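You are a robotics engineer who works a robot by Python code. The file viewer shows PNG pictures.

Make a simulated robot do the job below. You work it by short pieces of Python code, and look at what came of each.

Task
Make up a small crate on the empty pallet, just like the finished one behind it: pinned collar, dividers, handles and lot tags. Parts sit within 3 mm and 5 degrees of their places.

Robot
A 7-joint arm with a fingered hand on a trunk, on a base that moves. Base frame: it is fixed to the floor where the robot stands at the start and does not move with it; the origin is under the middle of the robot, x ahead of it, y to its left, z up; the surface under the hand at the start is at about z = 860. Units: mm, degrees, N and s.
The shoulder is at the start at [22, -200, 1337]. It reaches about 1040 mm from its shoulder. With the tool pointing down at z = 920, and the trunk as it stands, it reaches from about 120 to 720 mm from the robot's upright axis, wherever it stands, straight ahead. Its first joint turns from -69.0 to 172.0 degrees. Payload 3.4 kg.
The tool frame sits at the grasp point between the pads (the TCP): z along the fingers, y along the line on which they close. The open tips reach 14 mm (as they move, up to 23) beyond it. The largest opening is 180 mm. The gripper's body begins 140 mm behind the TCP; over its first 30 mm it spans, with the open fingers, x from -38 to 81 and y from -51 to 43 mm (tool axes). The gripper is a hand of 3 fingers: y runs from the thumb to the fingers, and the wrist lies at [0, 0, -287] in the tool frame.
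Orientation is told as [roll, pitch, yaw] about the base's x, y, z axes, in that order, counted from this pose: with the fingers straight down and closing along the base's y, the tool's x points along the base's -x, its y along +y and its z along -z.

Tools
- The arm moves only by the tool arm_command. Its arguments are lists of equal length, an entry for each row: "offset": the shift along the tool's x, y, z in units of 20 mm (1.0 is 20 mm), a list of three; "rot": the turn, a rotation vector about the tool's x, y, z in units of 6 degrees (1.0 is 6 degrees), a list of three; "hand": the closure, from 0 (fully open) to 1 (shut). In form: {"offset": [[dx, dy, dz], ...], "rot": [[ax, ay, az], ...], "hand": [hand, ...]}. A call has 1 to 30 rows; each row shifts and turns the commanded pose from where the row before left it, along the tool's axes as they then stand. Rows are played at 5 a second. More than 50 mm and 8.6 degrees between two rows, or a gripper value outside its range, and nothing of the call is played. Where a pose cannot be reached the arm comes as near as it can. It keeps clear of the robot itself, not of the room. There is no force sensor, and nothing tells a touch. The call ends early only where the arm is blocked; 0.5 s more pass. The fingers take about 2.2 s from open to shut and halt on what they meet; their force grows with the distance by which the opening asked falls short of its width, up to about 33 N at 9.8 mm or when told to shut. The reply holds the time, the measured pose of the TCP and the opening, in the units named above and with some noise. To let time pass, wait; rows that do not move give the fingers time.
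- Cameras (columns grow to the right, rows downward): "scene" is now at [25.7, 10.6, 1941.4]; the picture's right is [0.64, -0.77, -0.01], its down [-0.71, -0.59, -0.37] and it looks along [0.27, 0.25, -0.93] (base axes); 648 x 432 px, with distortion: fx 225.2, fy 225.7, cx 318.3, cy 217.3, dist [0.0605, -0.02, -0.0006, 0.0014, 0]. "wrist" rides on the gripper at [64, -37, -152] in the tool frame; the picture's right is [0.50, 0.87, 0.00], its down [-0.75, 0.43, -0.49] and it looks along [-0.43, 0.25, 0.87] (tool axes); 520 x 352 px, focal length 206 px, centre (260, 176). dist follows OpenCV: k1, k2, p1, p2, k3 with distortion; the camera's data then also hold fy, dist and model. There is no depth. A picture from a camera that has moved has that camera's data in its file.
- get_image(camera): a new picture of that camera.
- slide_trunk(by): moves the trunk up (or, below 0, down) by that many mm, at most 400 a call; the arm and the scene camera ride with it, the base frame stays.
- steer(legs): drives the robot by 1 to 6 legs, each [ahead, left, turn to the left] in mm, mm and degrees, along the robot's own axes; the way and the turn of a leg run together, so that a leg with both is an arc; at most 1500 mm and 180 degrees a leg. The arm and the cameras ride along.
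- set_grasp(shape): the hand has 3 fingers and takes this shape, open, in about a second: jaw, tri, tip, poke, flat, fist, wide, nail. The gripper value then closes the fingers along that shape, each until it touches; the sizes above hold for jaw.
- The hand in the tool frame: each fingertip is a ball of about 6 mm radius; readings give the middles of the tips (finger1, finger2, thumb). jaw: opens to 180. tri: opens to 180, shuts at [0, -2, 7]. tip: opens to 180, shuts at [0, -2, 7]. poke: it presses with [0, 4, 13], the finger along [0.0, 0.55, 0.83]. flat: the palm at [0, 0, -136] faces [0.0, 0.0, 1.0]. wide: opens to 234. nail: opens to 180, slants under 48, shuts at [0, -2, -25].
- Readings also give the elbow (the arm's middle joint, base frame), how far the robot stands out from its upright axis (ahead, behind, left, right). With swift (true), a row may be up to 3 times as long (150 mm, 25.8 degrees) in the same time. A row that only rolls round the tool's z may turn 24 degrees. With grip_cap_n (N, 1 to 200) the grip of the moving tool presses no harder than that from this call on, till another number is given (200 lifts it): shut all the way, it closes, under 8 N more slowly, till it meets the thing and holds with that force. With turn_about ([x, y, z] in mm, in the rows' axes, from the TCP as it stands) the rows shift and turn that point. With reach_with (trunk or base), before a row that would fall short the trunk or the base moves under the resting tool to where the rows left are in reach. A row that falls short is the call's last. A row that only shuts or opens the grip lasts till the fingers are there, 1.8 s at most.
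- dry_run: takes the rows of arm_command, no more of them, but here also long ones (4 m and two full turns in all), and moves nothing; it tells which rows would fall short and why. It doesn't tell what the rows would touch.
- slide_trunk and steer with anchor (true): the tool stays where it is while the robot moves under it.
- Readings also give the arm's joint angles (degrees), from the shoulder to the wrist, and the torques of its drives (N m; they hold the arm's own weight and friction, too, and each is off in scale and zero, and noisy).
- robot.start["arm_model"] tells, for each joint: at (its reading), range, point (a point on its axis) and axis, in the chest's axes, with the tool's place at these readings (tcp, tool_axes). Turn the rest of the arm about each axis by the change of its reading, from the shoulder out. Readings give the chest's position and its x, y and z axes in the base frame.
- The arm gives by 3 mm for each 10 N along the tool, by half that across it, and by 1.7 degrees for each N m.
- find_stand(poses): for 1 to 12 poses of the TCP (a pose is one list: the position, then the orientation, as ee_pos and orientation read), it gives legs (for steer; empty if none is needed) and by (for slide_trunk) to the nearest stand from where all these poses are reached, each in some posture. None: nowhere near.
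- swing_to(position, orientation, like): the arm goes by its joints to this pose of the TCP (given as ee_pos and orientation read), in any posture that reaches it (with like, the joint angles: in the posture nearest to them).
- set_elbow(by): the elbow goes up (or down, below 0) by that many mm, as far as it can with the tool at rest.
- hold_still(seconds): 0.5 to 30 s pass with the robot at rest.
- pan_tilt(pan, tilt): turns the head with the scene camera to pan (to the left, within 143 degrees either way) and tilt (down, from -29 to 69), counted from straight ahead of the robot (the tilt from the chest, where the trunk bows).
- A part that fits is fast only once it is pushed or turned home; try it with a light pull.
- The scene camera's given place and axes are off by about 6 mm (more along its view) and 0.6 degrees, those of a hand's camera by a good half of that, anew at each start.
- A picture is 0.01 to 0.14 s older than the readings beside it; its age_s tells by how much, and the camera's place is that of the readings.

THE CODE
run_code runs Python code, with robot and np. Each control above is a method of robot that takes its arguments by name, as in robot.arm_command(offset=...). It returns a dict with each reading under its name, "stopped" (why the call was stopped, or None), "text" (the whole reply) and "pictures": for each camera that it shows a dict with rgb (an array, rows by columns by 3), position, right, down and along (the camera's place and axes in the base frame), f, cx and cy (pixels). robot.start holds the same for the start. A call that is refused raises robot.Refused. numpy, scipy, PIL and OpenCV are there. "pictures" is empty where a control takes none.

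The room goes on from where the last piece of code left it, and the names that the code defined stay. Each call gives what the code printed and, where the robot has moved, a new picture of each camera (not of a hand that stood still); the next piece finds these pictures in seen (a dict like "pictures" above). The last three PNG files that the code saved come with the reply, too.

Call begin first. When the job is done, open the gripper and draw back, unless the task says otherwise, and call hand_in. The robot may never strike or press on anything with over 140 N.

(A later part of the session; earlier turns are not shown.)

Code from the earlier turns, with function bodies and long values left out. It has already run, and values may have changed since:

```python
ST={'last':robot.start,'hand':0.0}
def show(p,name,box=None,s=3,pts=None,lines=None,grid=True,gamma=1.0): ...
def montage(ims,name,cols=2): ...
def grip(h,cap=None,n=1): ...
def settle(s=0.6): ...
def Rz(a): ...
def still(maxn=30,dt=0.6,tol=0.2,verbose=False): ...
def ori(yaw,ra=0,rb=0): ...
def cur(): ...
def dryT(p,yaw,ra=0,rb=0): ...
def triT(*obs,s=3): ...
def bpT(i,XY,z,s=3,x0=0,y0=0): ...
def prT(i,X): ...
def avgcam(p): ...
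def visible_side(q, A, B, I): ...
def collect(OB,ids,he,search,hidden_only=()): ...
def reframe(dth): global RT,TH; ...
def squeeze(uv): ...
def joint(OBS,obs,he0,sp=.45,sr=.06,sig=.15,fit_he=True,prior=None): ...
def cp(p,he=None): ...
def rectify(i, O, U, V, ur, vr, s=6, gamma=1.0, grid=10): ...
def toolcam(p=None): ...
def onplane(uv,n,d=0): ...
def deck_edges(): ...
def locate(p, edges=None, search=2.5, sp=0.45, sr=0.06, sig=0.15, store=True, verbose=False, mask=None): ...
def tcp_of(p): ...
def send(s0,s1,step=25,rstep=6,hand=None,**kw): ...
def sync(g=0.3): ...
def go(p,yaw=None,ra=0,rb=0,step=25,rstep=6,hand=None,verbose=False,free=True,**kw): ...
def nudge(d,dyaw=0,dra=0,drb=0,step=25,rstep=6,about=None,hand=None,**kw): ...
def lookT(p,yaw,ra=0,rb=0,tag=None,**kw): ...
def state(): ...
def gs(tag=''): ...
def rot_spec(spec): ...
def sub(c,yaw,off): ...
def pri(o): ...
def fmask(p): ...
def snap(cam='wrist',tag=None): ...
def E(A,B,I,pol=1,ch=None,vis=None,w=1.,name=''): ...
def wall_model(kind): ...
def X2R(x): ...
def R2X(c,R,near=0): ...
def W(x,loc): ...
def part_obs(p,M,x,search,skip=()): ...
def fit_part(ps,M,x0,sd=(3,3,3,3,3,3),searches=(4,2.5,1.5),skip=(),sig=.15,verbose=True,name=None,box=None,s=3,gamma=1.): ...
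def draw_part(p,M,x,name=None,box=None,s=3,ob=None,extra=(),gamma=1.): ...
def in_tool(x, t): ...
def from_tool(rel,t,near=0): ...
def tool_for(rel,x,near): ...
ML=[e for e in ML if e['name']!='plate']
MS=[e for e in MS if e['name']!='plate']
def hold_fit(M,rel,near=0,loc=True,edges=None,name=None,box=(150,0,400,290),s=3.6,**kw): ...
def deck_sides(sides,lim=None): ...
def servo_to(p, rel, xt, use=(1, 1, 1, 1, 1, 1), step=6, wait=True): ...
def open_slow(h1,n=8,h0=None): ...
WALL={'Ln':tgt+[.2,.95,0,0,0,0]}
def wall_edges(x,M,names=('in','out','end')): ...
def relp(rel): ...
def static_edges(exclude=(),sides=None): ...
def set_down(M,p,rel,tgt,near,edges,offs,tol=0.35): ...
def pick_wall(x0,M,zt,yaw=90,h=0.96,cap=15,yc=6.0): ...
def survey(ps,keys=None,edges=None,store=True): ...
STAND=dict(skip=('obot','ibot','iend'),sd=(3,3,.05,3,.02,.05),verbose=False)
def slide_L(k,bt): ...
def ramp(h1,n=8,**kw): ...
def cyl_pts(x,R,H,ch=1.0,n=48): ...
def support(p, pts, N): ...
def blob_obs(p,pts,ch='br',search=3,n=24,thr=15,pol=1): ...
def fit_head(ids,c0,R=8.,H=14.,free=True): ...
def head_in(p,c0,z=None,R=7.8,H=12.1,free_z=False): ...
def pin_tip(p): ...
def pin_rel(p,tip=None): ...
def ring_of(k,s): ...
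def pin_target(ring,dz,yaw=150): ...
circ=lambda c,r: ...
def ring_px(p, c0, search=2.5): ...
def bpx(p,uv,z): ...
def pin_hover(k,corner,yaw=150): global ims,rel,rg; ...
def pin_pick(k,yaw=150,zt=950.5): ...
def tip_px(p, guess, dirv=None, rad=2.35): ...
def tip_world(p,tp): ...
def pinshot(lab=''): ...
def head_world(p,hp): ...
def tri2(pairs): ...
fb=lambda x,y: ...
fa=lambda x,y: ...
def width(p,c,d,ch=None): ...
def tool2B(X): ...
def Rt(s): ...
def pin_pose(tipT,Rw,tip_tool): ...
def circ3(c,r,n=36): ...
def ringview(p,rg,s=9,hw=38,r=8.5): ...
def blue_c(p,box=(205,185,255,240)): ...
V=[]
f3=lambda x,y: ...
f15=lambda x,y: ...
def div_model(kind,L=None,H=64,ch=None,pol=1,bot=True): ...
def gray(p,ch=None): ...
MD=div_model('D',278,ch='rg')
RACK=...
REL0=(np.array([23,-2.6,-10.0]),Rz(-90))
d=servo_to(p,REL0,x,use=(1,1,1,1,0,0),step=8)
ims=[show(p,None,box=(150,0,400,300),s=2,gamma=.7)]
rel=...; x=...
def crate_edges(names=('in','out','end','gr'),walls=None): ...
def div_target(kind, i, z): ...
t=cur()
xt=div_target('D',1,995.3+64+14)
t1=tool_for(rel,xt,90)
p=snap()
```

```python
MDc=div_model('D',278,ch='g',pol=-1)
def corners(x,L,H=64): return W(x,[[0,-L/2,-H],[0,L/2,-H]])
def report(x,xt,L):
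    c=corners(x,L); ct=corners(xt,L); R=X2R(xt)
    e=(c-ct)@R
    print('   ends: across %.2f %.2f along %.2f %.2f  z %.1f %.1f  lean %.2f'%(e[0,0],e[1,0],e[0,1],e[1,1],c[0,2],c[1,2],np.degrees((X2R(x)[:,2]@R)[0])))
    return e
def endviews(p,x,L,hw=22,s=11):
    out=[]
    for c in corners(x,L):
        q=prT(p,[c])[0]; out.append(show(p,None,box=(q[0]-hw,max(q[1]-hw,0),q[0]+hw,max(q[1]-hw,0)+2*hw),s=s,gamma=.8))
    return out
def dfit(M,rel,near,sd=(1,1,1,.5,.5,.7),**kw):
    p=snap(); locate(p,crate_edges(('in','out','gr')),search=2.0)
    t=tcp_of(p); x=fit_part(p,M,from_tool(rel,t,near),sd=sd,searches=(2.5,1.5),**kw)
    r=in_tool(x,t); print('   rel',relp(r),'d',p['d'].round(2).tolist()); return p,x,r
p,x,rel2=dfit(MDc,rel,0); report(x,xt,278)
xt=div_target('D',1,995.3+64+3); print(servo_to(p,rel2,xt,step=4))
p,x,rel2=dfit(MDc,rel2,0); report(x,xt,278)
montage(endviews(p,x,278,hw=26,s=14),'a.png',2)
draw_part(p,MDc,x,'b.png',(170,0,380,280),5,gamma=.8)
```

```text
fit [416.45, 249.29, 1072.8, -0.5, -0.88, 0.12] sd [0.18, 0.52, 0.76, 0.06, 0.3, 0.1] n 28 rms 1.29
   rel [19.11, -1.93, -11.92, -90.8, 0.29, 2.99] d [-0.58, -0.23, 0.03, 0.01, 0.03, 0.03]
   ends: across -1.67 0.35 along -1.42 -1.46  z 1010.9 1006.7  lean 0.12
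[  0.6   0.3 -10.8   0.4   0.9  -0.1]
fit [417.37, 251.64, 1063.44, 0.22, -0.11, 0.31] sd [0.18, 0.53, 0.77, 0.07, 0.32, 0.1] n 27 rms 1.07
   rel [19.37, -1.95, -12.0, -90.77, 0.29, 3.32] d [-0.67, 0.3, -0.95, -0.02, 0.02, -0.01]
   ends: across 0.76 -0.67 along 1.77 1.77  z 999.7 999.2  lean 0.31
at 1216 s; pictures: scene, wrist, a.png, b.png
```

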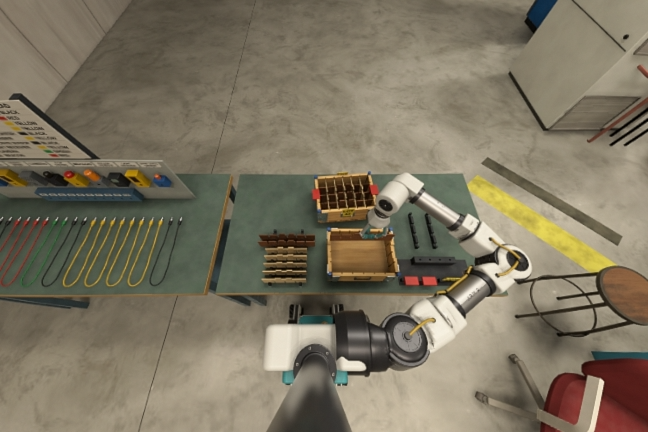

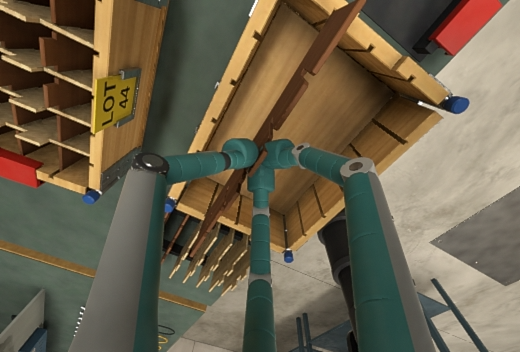

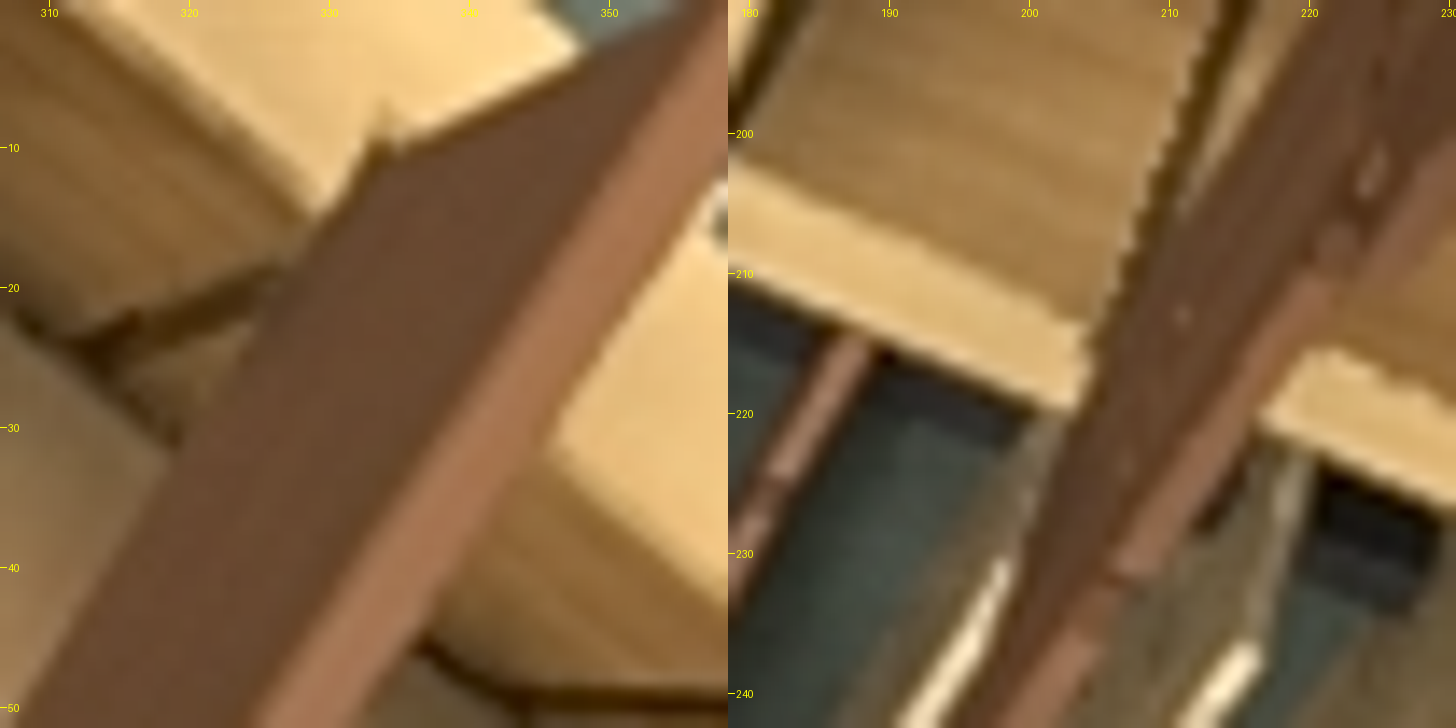

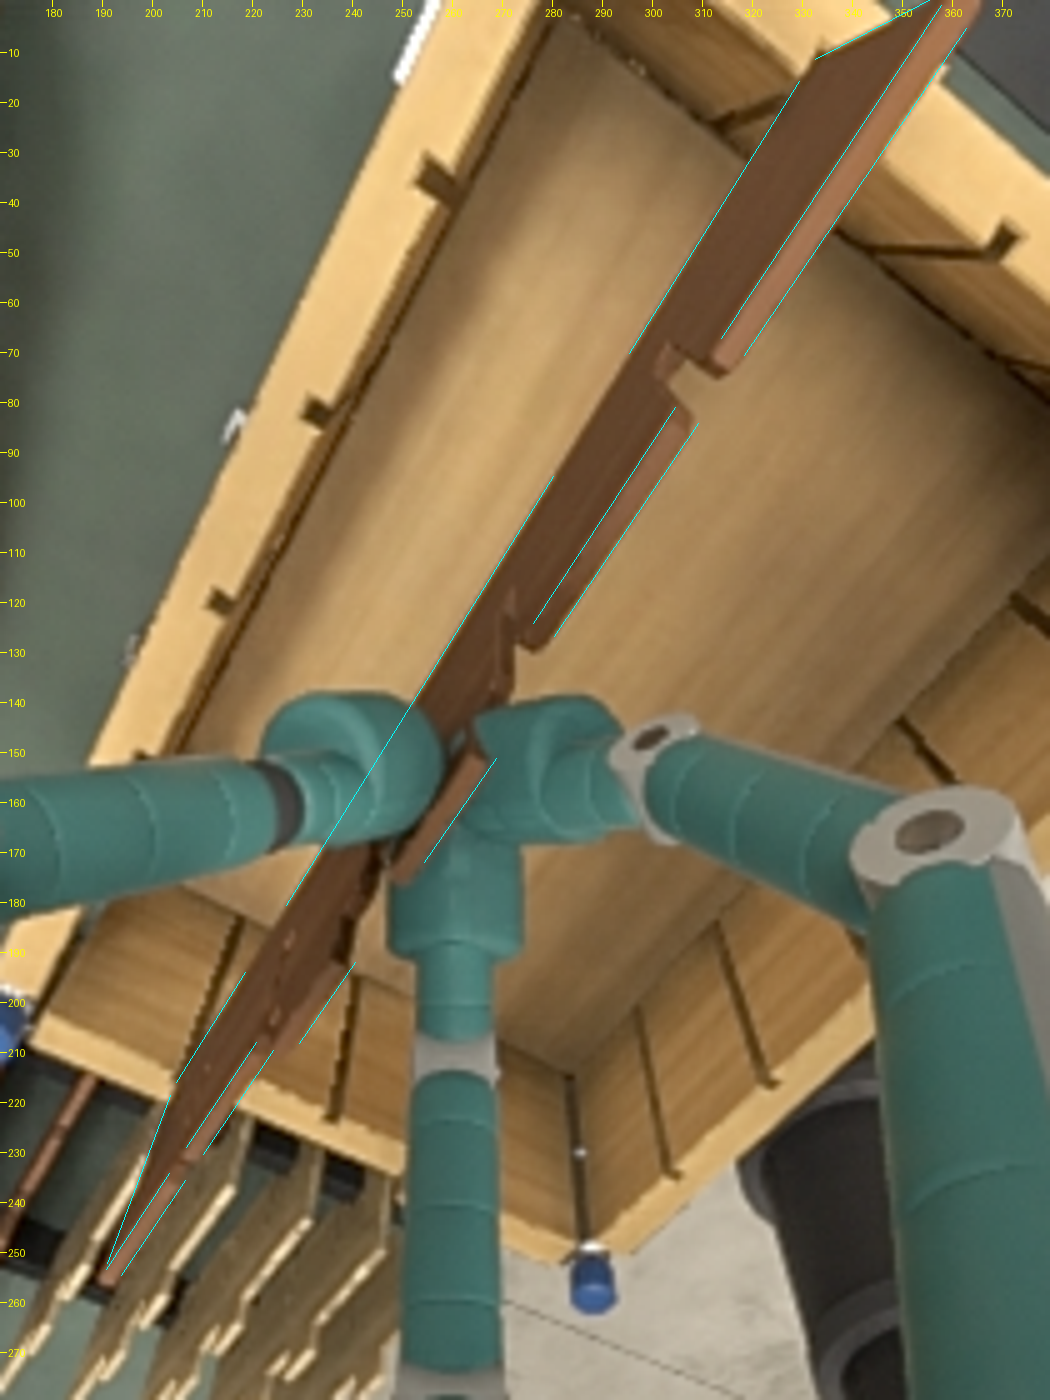

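```python
nudge([0,-1.4,-2],dyaw=-0.2,step=2); still(dt=.5)
p,x,rel2=dfit(MDc,rel2,0); report(x,xt,278)
nudge([0,0,-6],step=2); still(dt=.5)
p,x,rel2=dfit(MDc,rel2,0); report(x,xt,278); print(ST['last']['joint torques'])
montage(endviews(p,x,278,hw=26,s=14),'a.png',2)
```

```text
fit [417.49, 249.82, 1061.08, 0.27, -0.35, 0.26] sd [0.18, 0.52, 0.77, 0.06, 0.3, 0.1] n 27 rms 0.89
   rel [19.61, -2.02, -12.04, -90.76, 0.34, 3.53] d [-0.48, -0.63, -0.71, -0.02, -0.0, 0.03]
   ends: across 1.07 -0.62 along -0.31 -0.32  z 997.9 996.2  lean 0.26
fit [417.57, 250.35, 1054.29, -0.09, -0.86, 0.48] sd [0.16, 0.52, 0.67, 0.06, 0.3, 0.1] n 28 rms 1.06
   rel [19.39, -2.15, -11.97, -91.08, 0.46, 4.02] d [-0.56, 0.08, -0.36, -0.03, 0.06, 0.04]
   ends: across 0.04 0.08 along -0.34 -0.38  z 992.4 988.2  lean 0.48
[22.2, 2.36, 7.07, 1.98, 0.77, -0.09, 0.0]
at 1219 s; pictures: scene, wrist, a.png
```

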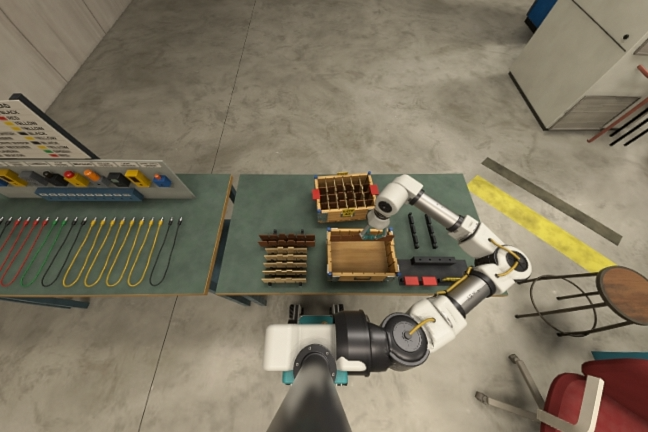

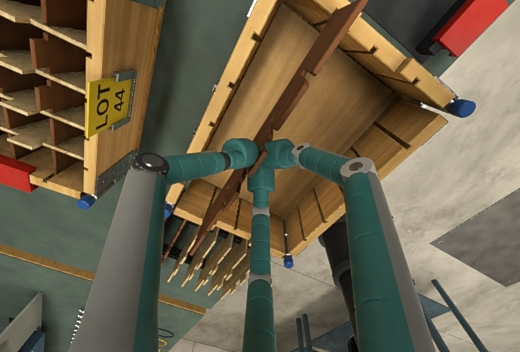

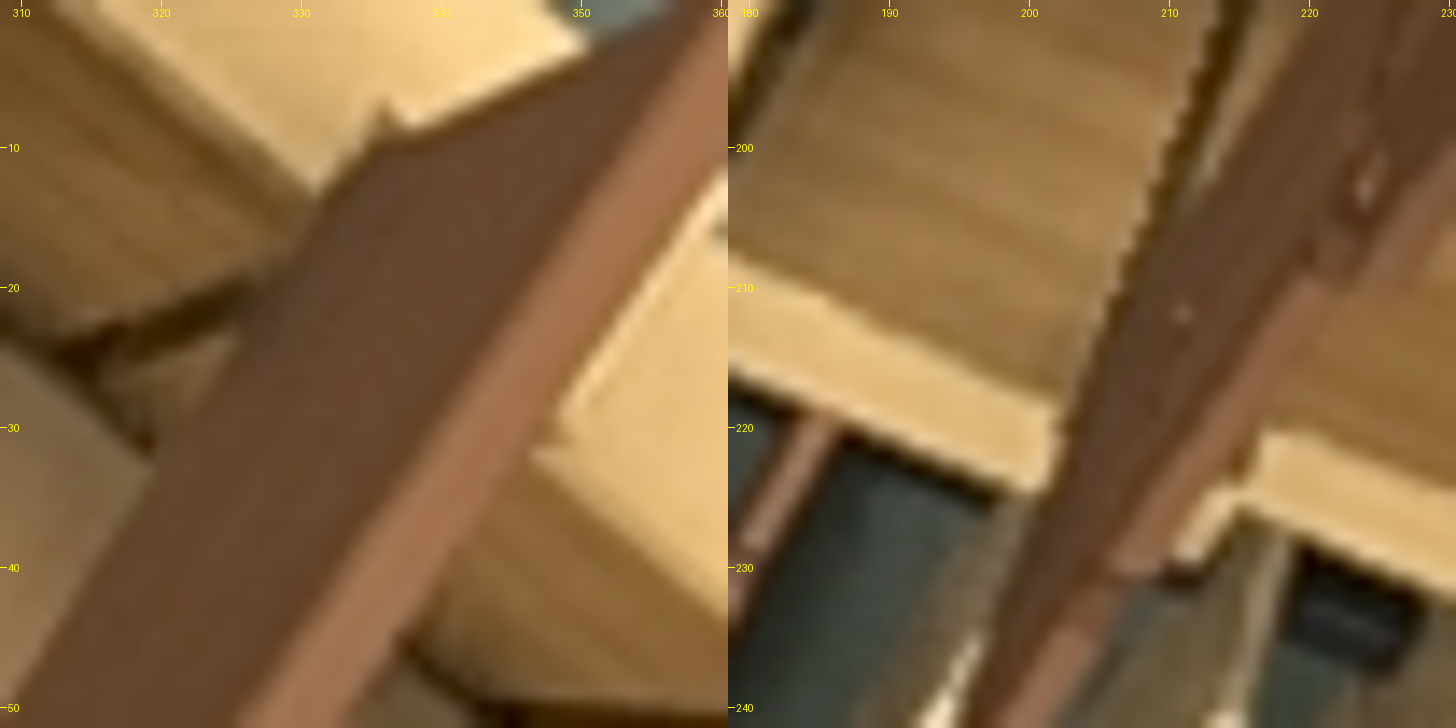

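```python
for zb in (982,965,945):
    xt=div_target('D',1,zb+64); d=servo_to(p,rel2,xt,use=(1,1,1,0.5,1,0.5),step=4); print('d',d)
    p,x,rel2=dfit(MDc,rel2,0,skip=('bot',) if zb<940 else ()); report(x,xt,278); print(ST['last']['joint torques'])
    if abs(x[4])>1.5 or abs(x[2]-xt[2])>3: break
draw_part(p,MDc,x,'b.png',(150,0,400,300),4,gamma=.8)
```

```text
d [-0.7 -0.8 -8.6  0.   0.9 -0.2]
fit [417.1, 248.96, 1046.22, -0.12, -0.2, 0.11] sd [0.15, 0.52, 0.67, 0.06, 0.31, 0.1] n 26 rms 0.72
   rel [19.76, -2.22, -11.83, -91.1, 0.55, 3.94] d [-0.67, -0.47, -0.65, -0.02, 0.05, 0.06]
   ends: across -0.11 0.10 along -1.02 -1.02  z 982.7 981.7  lean 0.11
[22.33, 2.74, 6.56, 1.79, 0.78, -0.05, 0.06]
d [ -0.1   0.8 -17.3   0.    0.2  -0.1]
fit [417.55, 248.71, 1029.55, -0.19, -0.44, 0.67] sd [0.15, 0.57, 0.69, 0.06, 0.32, 0.1] n 27 rms 0.89
   rel [18.94, -2.3, -11.39, -91.15, 1.17, 4.19] d [0.0, -0.26, -0.56, 0.01, 0.0, 0.02]
   ends: across -0.44 0.10 along -1.52 -1.53  z 966.6 964.5  lean 0.67
[21.65, 3.5, 7.01, 2.58, 0.75, -0.13, 0.06]
d [ -0.6   1.  -20.7   0.1   0.4  -0.3]
fit [416.65, 251.01, 1008.47, -0.1, 0.22, -0.15] sd [0.14, 0.55, 0.67, 0.06, 0.31, 0.1] n 27 rms 0.73
   rel [20.26, -2.26, -11.54, -91.0, 0.7, 4.09] d [-0.3, 0.04, -0.63, -0.07, 0.04, 0.04]
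   ends: across -0.21 -0.10 along 1.51 1.51  z 943.9 945.0  lean -0.15
[21.88, 3.16, 6.71, 3.11, 0.76, -0.18, 0.04]
at 1226 s; pictures: scene, wrist, b.png
```

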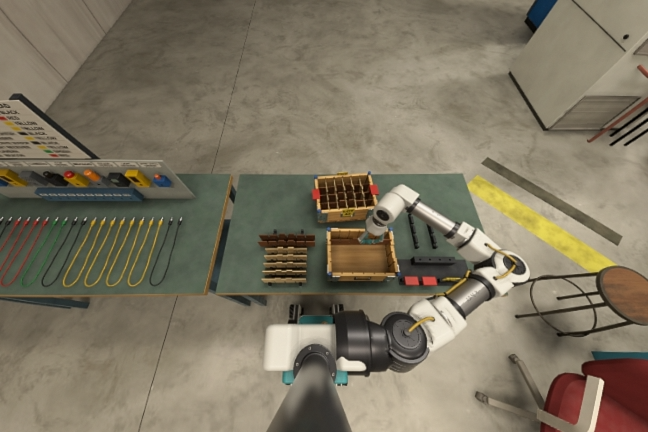

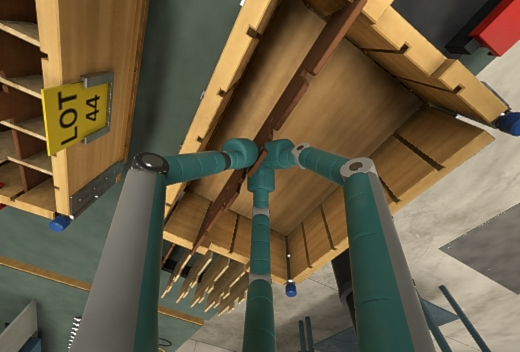

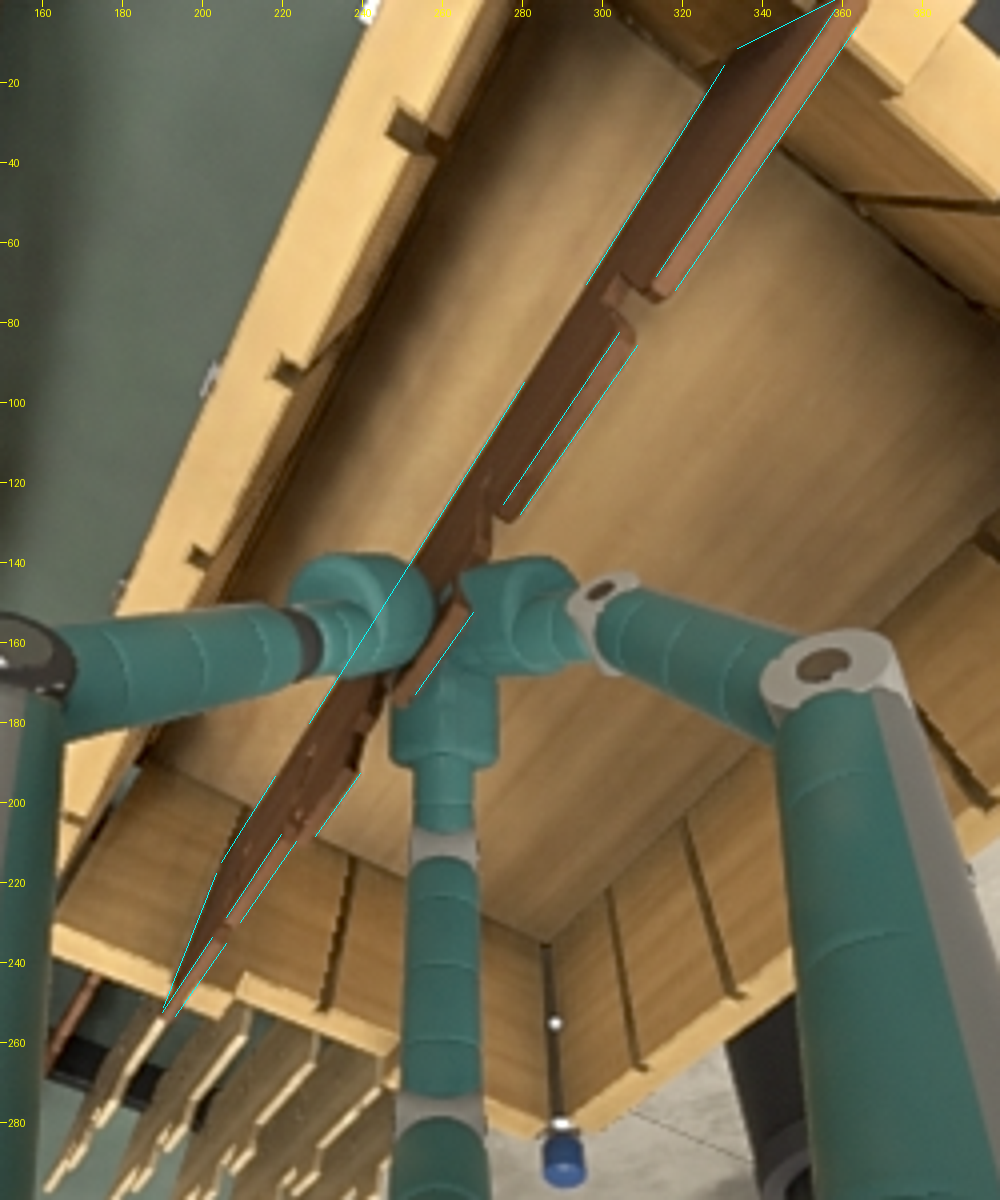

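```python
nudge([0.2,-0.4,-28],step=5); still(dt=.5); state()
p,x,rel3=dfit(MDc,rel2,0,skip=('end',)); report(x,xt,278)
nudge([0,0,-3],step=2); still(dt=.5); state()
open_slow(0.89,n=6); settle(0.6); gs()
nudge([0,0,30],step=8); still(dt=.5)
p=snap(); locate(p,crate_edges(('in','out','gr')),search=2.0)
xs=div_target('D',1,975.4); x=fit_part(p,MDc,xs,skip=('end','bot'),name='a.png',box=(150,0,400,300),s=4,gamma=.8)
```

```text
t 1228.6 tcp [414.1 229.  991.2  90.9   4.4  -0.8] cmd [414.7 229.  991.1  90.7   4.5  -0.7] w 11.5 tips [[4.1, 4.1, 4.1], [-4.1, 4.2, 4.5], [0.3, -8.8, 5.4]] tq [21.81, 3.93, 6.93, 3.48, 0.75, -0.03, 0.08]
fit [416.56, 249.97, 981.15, -0.19, -0.0, -0.09] sd [0.21, 1.0, 0.94, 0.08, 0.42, 0.1] n 23 rms 0.75
   rel [20.27, -2.23, -11.48, -91.12, 0.77, 4.38] d [0.23, -0.32, -0.2, 0.03, 0.01, 0.06]
   ends: across -0.59 -0.03 along 0.22 0.22  z 917.2 917.2  lean -0.09
t 1229.9 tcp [416.  228.9 988.2  90.9   4.4  -0.8] cmd [414.7 229.  988.1  90.7   4.5  -0.7] w 11.5 tips [[4.1, 4.1, 4.1], [-4.1, 4.2, 4.5], [0.3, -8.8, 5.4]] tq [21.4, 3.06, 6.82, 3.72, 0.89, -0.29, 0.02]
 w 19.8 tips [[13.7, 7.4, 6.4], [-14.1, 8.4, 6.3], [0.3, -16.3, 7.5]]
fit [415.87, 249.74, 975.1, 0.02, -1.06, 0.25] sd [0.5, 3.0, 2.68, 0.44, 2.51, 0.71] n 17 rms 1.31
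at 1235 s; pictures: scene, wrist, a.png
```

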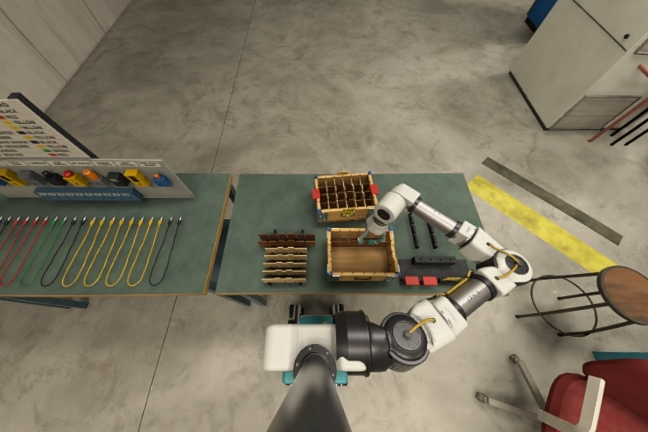

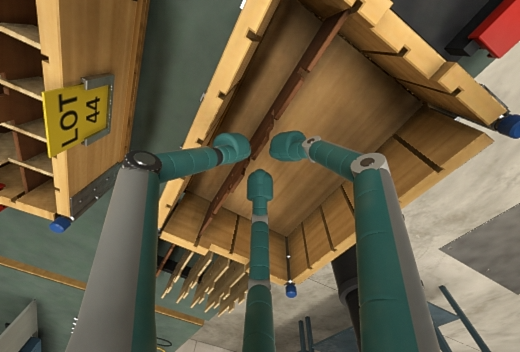

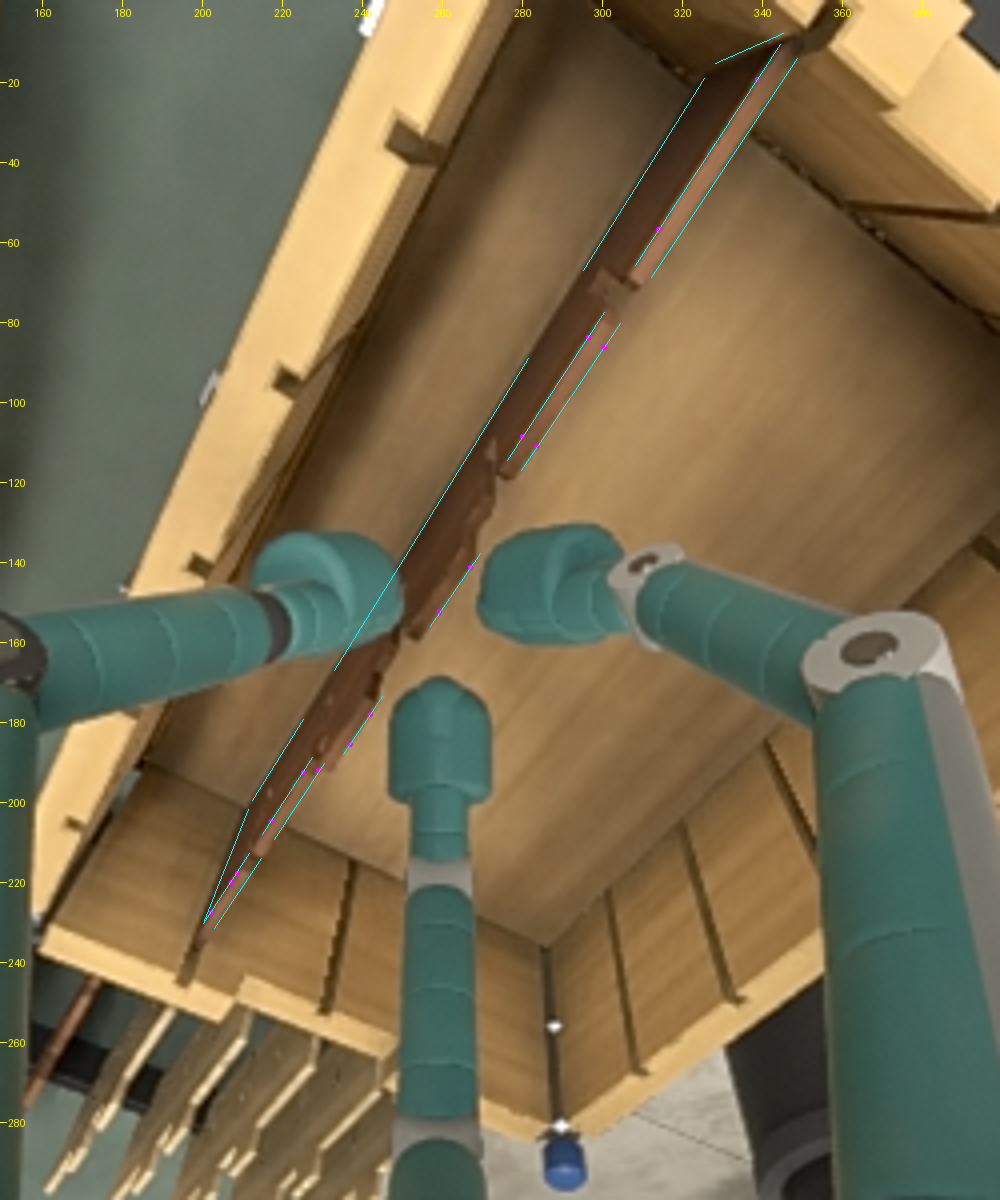

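```python
def pick_div(xr,M,rel0,yaw,zs=1040,cap=15,sdp=(3,3,1,1,.2,2),skip=()):
    t=cur(); 
    if t[2]<zs-1: go([t[0],t[1],zs],t[3],step=20)
    grip(0.89)
    t1=tool_for(rel0,xr,yaw)
    go([t1[0],t1[1],zs],t1[3],0,0,step=25,rstep=8)
    go([t1[0],t1[1],t1[2]+30],t1[3],0,0,step=15,verbose=True)
    p=snap(); x=fit_part(p,M,xr,sd=sdp,skip=skip); print('  hover rel',relp(in_tool(x,tcp_of(p))))
    ims=[draw_part(p,M,x,None,(150,0,400,300),2,gamma=.7)]
    assert np.abs(x[:2]-xr[:2]).max()<3
    servo_to(p,rel0,np.r_[x[:4],0,0],use=(1,1,1,1,0,0),step=8)
    p=snap(); x=fit_part(p,M,x,sd=sdp,skip=skip,verbose=False); r=in_tool(x,tcp_of(p)); print('  down rel',relp(r))
    if abs(r[0][1]-rel0[0][1])>1.2:
        servo_to(p,rel0,np.r_[x[:4],0,0],use=(1,0,0,0,0,0),step=3)
    ramp(1.0,n=6,grip_cap_n=cap); settle(0.8); gs()
    p=snap(); x=fit_part(p,M,x,sd=sdp,skip=skip,verbose=False); r=in_tool(x,tcp_of(p)); print('  grip rel',relp(r))
    nudge([0,0,25],step=5); still(); gs()
    p=snap(); x=fit_part(p,M,from_tool(r,tcp_of(p),xr[3])); r=in_tool(x,tcp_of(p)); print('  lift rel',relp(r))
    ims.append(draw_part(p,M,x,None,(150,0,400,300),2,gamma=.7))
    return r,ims
def carry_div(rel,xt,yaw,zc=1105):
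    t=cur(); go([t[0],t[1],zc],t[3],step=14)
    t1=tool_for(rel,xt,yaw)
    go([t1[0],t1[1],zc],t1[3],t1[4],t1[5],step=16,rstep=4)
    go(t1[:3],*t1[3:],step=8,verbose=True); gs()
REL0=(np.array([22,-2.6,-10.0]),Rz(-90))
rel,ims=pick_div(RACK['D1'],MD,REL0,90)
xt=div_target('D',0,995.3+64+10); carry_div(rel,xt,90)
p,x,rel2=dfit(MDc,rel,0); report(x,xt,278)
ims.append(draw_part(p,MDc,x,None,(150,0,400,300),2,gamma=.7)); montage(ims,'a.png',3)
```

```text
t 1244.8 [470.9 579.5 970.4  90.3  -0.1   0.1] off [-0.6  1.5 -1.7  0.3 -0.1  0.1] j [77, 8, -85, 82, -103, 91, 73]
fit [474.06, 600.49, 930.98, -0.08, -0.02, -0.3] sd [0.14, 0.37, 0.75, 0.04, 0.18, 0.09] n 30 rms 0.77
  hover rel [20.32, -2.73, -39.44, -90.35, -0.36, -0.06]
  down rel [22.33, -1.68, -11.5, -90.01, -0.46, -0.12]
 w 12.6 tips [[3.9, 3.3, 4.7], [-3.9, 3.5, 4.2], [-0.2, -9.0, 5.5]]
  grip rel [21.66, -2.18, -11.3, -90.33, 0.35, -0.12]
 w 12.6 tips [[3.9, 3.3, 4.7], [-4.2, 3.0, 4.8], [-0.2, -9.0, 5.5]]
fit [472.17, 598.34, 954.05, -0.43, -3.17, 0.97] sd [0.24, 0.85, 1.0, 0.09, 0.46, 0.12] n 28 rms 0.74
  lift rel [21.24, -1.99, -13.22, -90.35, 0.75, 3.04]
t 1263.7 [ 367.2  227.1 1083.7   90.4    3.2   -0.9] off [ 1.2 -0.7  2.4  0.1  0.2 -0.1] j [80, 69, -74, 125, -89, 95, 56]
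 w 12.5 tips [[3.9, 3.3, 4.7], [-4.3, 3.3, 4.4], [-0.2, -9.0, 5.5]]
fit [368.69, 248.71, 1070.41, -0.87, -1.12, 0.07] sd [0.22, 0.69, 0.94, 0.08, 0.38, 0.12] n 21 rms 1.16
   rel [19.97, -2.49, -13.01, -91.07, 0.95, 4.29] d [-0.56, 0.3, -0.62, -0.04, 0.02, -0.09]
   ends: across -1.28 2.54 along -2.18 -2.26  z 1009.2 1003.7  lean 0.07
at 1264 s; pictures: scene, wrist, a.png
```

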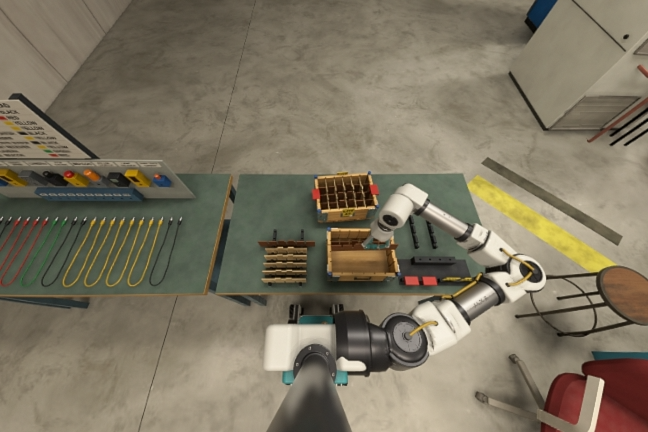

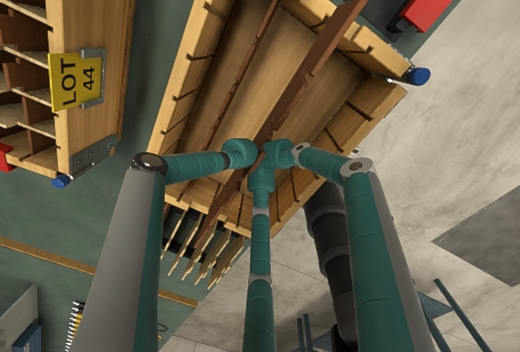

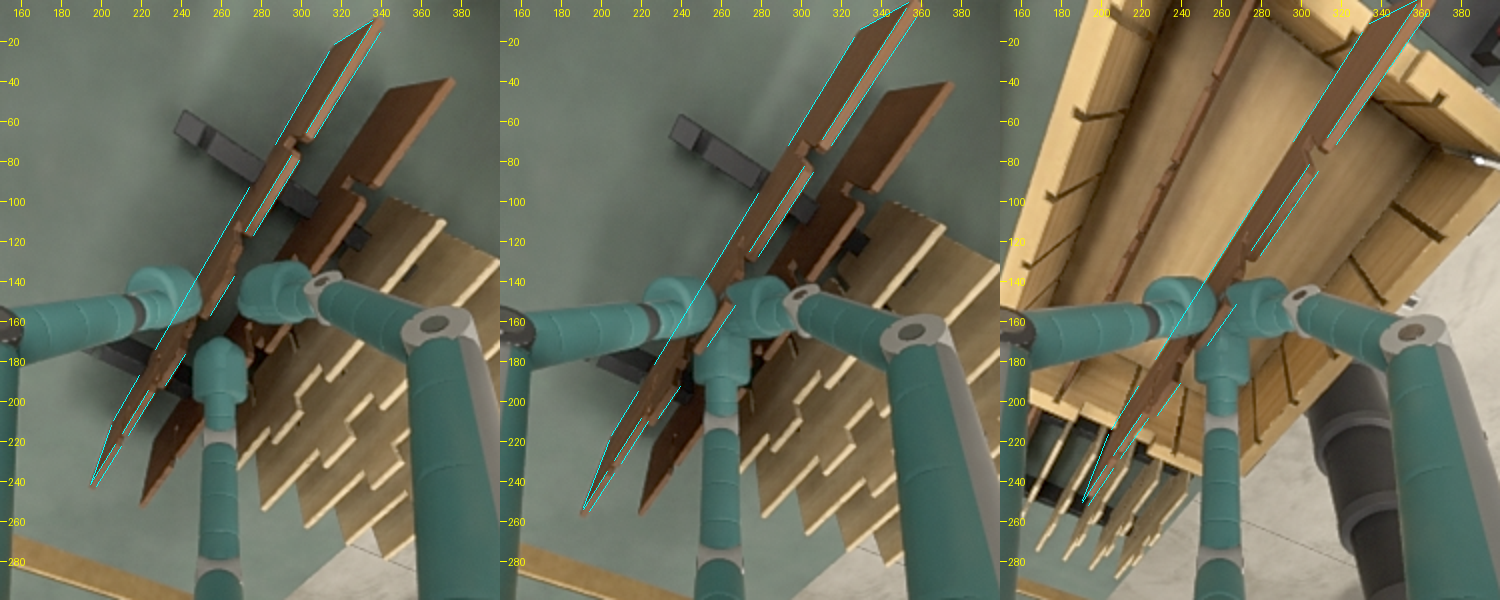

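```python
MDr=div_model('D',278,ch='RG',pol=1)
for e in MDr: e['thr']=4
def both(p,rel,near,xt,L,Ms,**kw):
    t=tcp_of(p); out=[]
    for M in Ms:
        x=fit_part(p,M,from_tool(rel,t,near),sd=(1,1,1,.7,1,.7),searches=(3,2,1.5),**kw); report(x,xt,L); out.append(x)
    return out
xs=both(p,rel2,0,xt,278,[MDc,MDr])
xt=div_target('D',0,985.3+64+4); print(servo_to(p,rel2,xt,step=4))
p,x,rel2=dfit(MDc,rel2,0); xs=both(p,rel2,0,xt,278,[MDc,MDr])
montage(endviews(p,x,278,hw=26,s=14),'a.png',2)
draw_part(p,MDr,xs[1],'b.png',(170,0,380,280),5,gamma=.8)
```

```text
fit [368.78, 247.99, 1070.39, -0.55, -2.97, 0.27] sd [0.21, 0.76, 0.94, 0.11, 0.52, 0.11] n 24 rms 0.85
   ends: across -0.61 1.62 along -4.81 -5.20  z 1013.7 999.3  lean 0.27
fit [368.92, 248.06, 1071.4, -0.67, -2.03, 0.42] sd [0.17, 0.8, 0.8, 0.09, 0.47, 0.12] n 25 rms 1.30
   ends: across -0.94 1.89 along -3.79 -3.98  z 1012.4 1002.5  lean 0.42
[ -0.4   0.7 -17.5   0.8   1.1  -0. ]
fit [367.88, 249.41, 1053.18, -0.19, -1.12, 0.3] sd [0.21, 0.68, 0.93, 0.08, 0.37, 0.11] n 26 rms 1.13
   rel [18.8, -2.53, -12.79, -90.99, 1.04, 5.34] d [-0.49, -0.3, 0.21, -0.03, 0.03, 0.03]
fit [367.97, 249.4, 1053.0, 0.1, -2.74, 0.48] sd [0.21, 0.75, 0.91, 0.09, 0.46, 0.11] n 26 rms 0.88
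   ends: across -0.09 -0.99 along -3.19 -3.51  z 995.7 982.4  lean 0.48
fit [367.94, 249.38, 1052.93, 0.08, -2.49, 0.7] sd [0.21, 0.79, 0.94, 0.1, 0.5, 0.11] n 23 rms 0.86
   ends: across -0.39 -1.22 along -2.94 -3.21  z 995.0 983.0  lean 0.69
at 1267 s; pictures: scene, wrist, a.png, b.png
```

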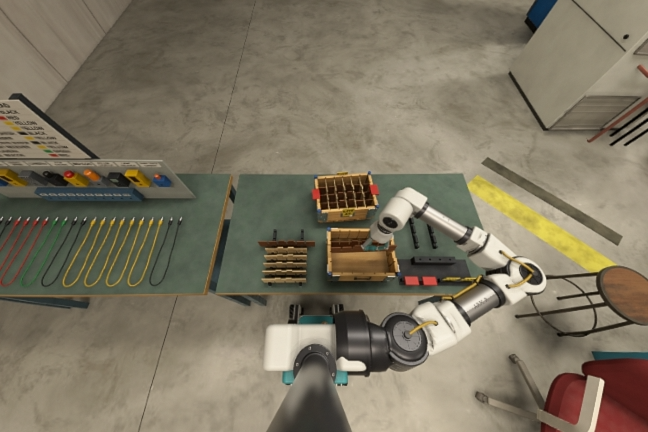

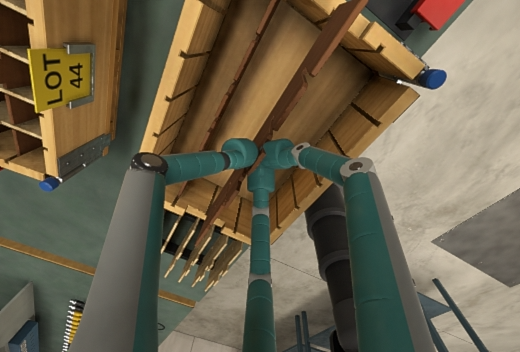

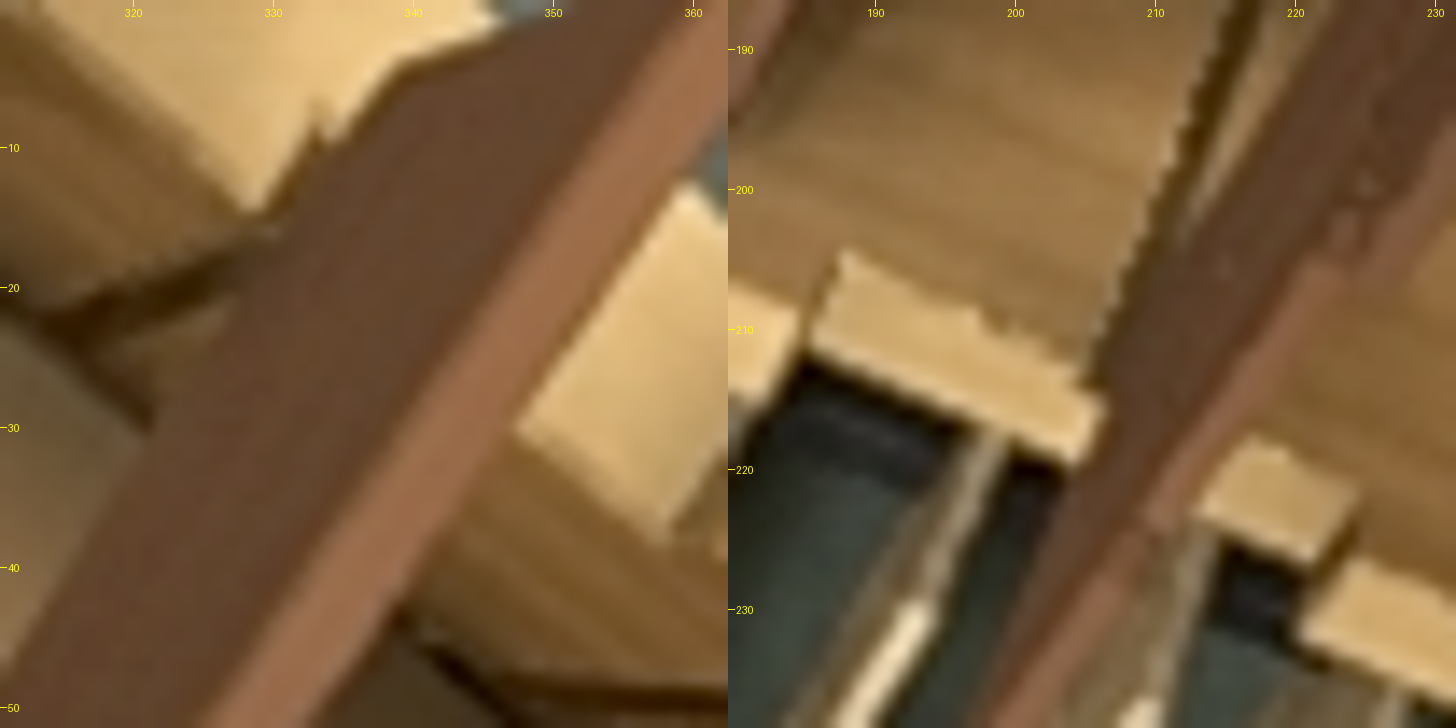

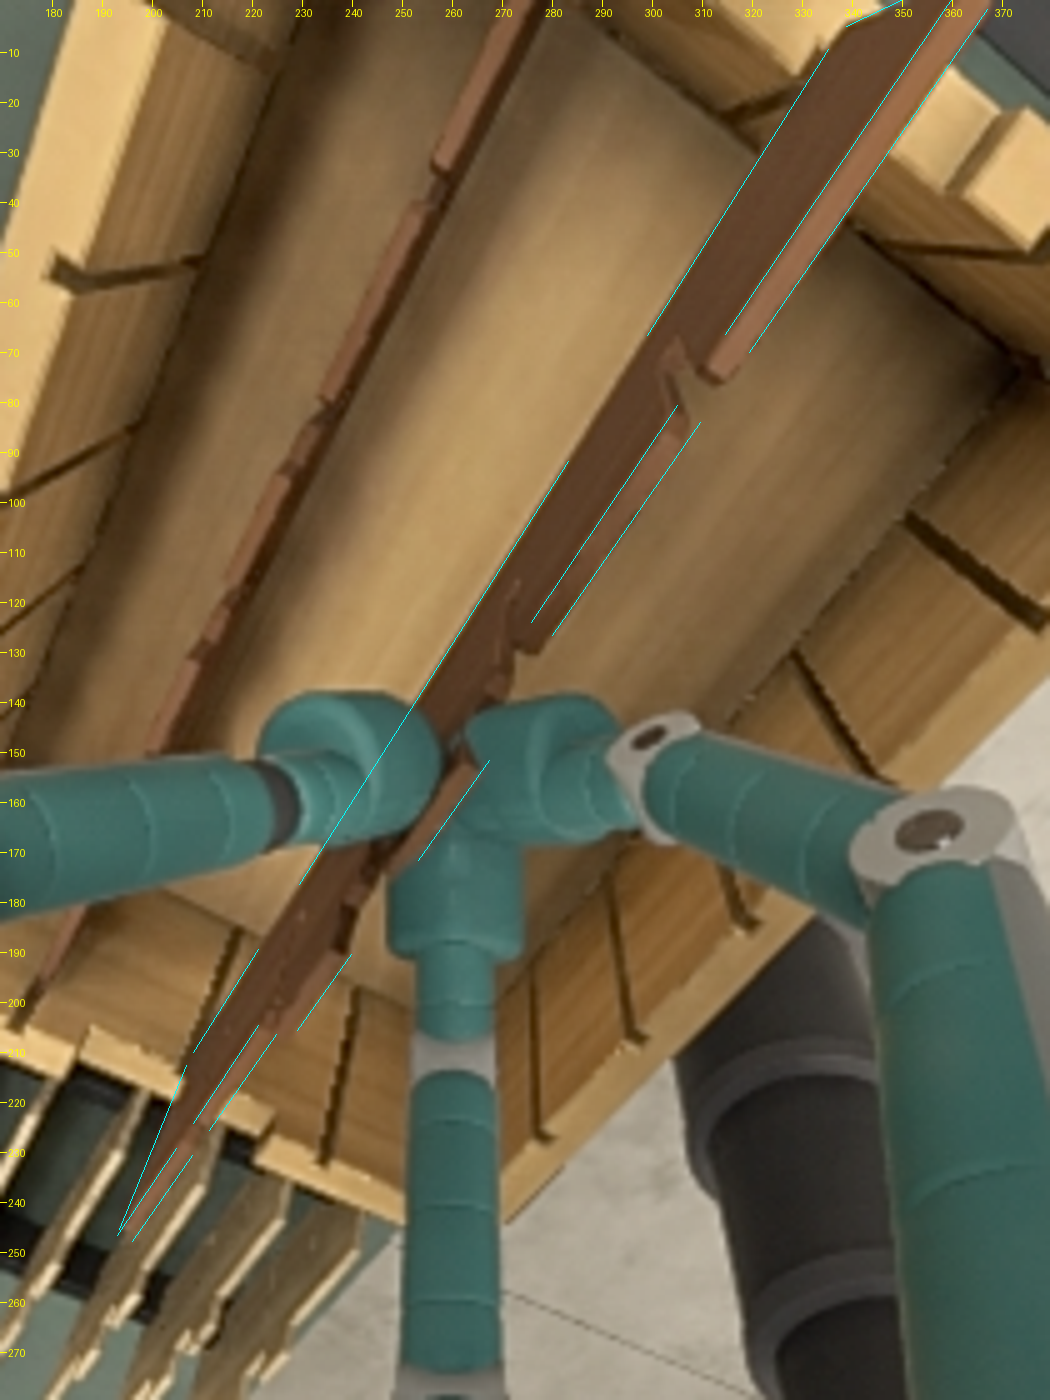

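```python
def dfit(M,rel,near,sd=(1,1,1,.7,1.2,1.2),it=3,**kw):
    p=snap(); locate(p,crate_edges(('in','out','gr')),search=2.0)
    t=tcp_of(p); x=from_tool(rel,t,near)
    for i in range(it): x=fit_part(p,M,x,sd=sd,searches=(3,1.5) if i==0 else (1.5,),verbose=(i==it-1),**kw)
    r=in_tool(x,t); print('   rel',relp(r),'d',p['d'].round(2).tolist()); return p,x,r
rel2=in_tool(xs[0],tcp_of(p))
nudge([0,0,4],step=2); still(dt=.5)
p,x,rel2=dfit(MDc,rel2,0); report(x,xt,278)
print(servo_to(p,rel2,xt,step=3))
p,x,rel2=dfit(MDc,rel2,0); report(x,xt,278); xs=both(p,rel2,0,xt,278,[MDr])
montage(endviews(p,x,278,hw=26,s=14),'a.png',2)
```

```text
fit [367.96, 248.49, 1055.99, 0.36, -3.74, 0.49] sd [0.21, 0.98, 0.92, 0.1, 0.53, 0.1] n 26 rms 0.94
   rel [18.92, -2.5, -13.38, -90.43, 1.3, 7.91] d [-0.3, -1.05, -0.0, -0.07, 0.02, 0.03]
   ends: across 0.54 -1.65 along -5.06 -5.65  z 1001.2 983.1  lean 0.48
[-0.2  0.5 -4.  -0.4  3.7 -0.5]
fit [367.18, 249.02, 1053.1, 0.48, -2.74, -0.36] sd [0.2, 0.98, 0.91, 0.1, 0.52, 0.11] n 24 rms 0.81
   rel [18.78, -2.6, -13.67, -90.23, 1.22, 10.5] d [-0.51, -0.39, 0.21, -0.02, 0.04, -0.01]
   ends: across 0.94 -1.71 along -3.55 -3.88  z 995.8 982.5  lean -0.37
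fit [367.45, 249.91, 1054.24, 0.06, -0.78, -0.16] sd [0.18, 0.97, 0.86, 0.08, 0.43, 0.11] n 26 rms 1.10
   ends: across -0.02 -0.67 along -0.63 -0.66  z 992.1 988.3  lean -0.16
at 1271 s; pictures: scene, wrist, a.png
```

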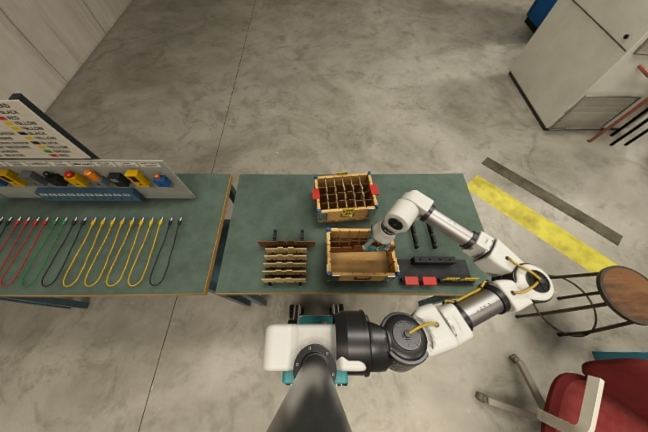

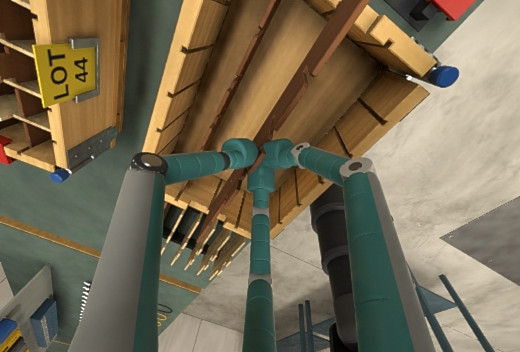

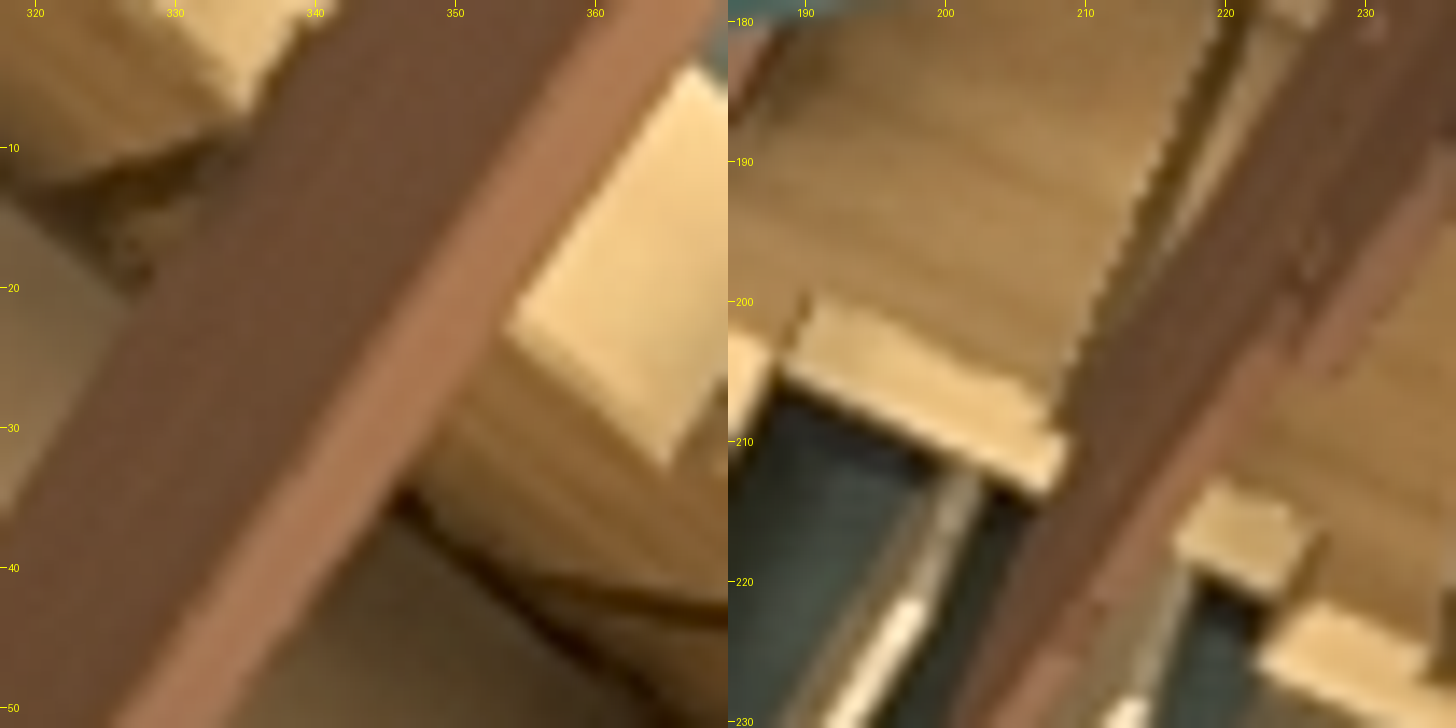

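```python
def outline(kind,sx=1):
    t=2*sx; H=64
    if kind=='D':
        h=139; pts=[(-h,-H),(-h,0)]
        for c in (-92,-46,0,46,92):
            if c==0: pts+=[(-36,0),(-36,14),(-10,14),(-10,0)]
            if c==46: pts+=[(10,0),(10,14),(36,14),(36,0)]
            pts+=[(c-4,0),(c-2.5,-4),(c-2.5,-32),(c+2.5,-32),(c+2.5,-4),(c+4,0)]
        pts+=[(h,0),(h,-H),(-h,-H)]
    else:
        h=LL/2; pts=[(-h,-H),(-h,0),(-37.5,0),(-37.5,14),(-11.5,14),(-11.5,0),(11.5,0),(11.5,14),(37.5,14),(37.5,0),(h,0),(h,-H)]
        for c in (49,0,-49): pts+=[(c+4,-H),(c+2.5,-H+4),(c+2.5,-32),(c-2.5,-32),(c-2.5,-H+4),(c-4,-H)]
        pts+=[(-h,-H)]
    return np.array([[t,y,z] for y,z in pts])
LL=199
def ov(p,x,kind,box,s,gamma=.8): return show(p,None,box=box,s=s,gamma=gamma,lines=[prT(p,W(x,outline(kind)))])
montage([ov(p,x,'D',(245,0,375,180),4),ov(p,xs[0],'D',(245,0,375,180),4),show(p,None,box=(245,0,375,180),s=4,gamma=.8),
 ov(p,x,'D',(185,160,260,255),6.9),ov(p,xs[0],'D',(185,160,260,255),6.9),show(p,None,box=(185,160,260,255),s=6.9,gamma=.8)],'a.png',3)
print(cur())
```

```text
[ 365.6  228.2 1063.8   90.8    7.7   -1.5]
at 1271 s; pictures: a.png
```

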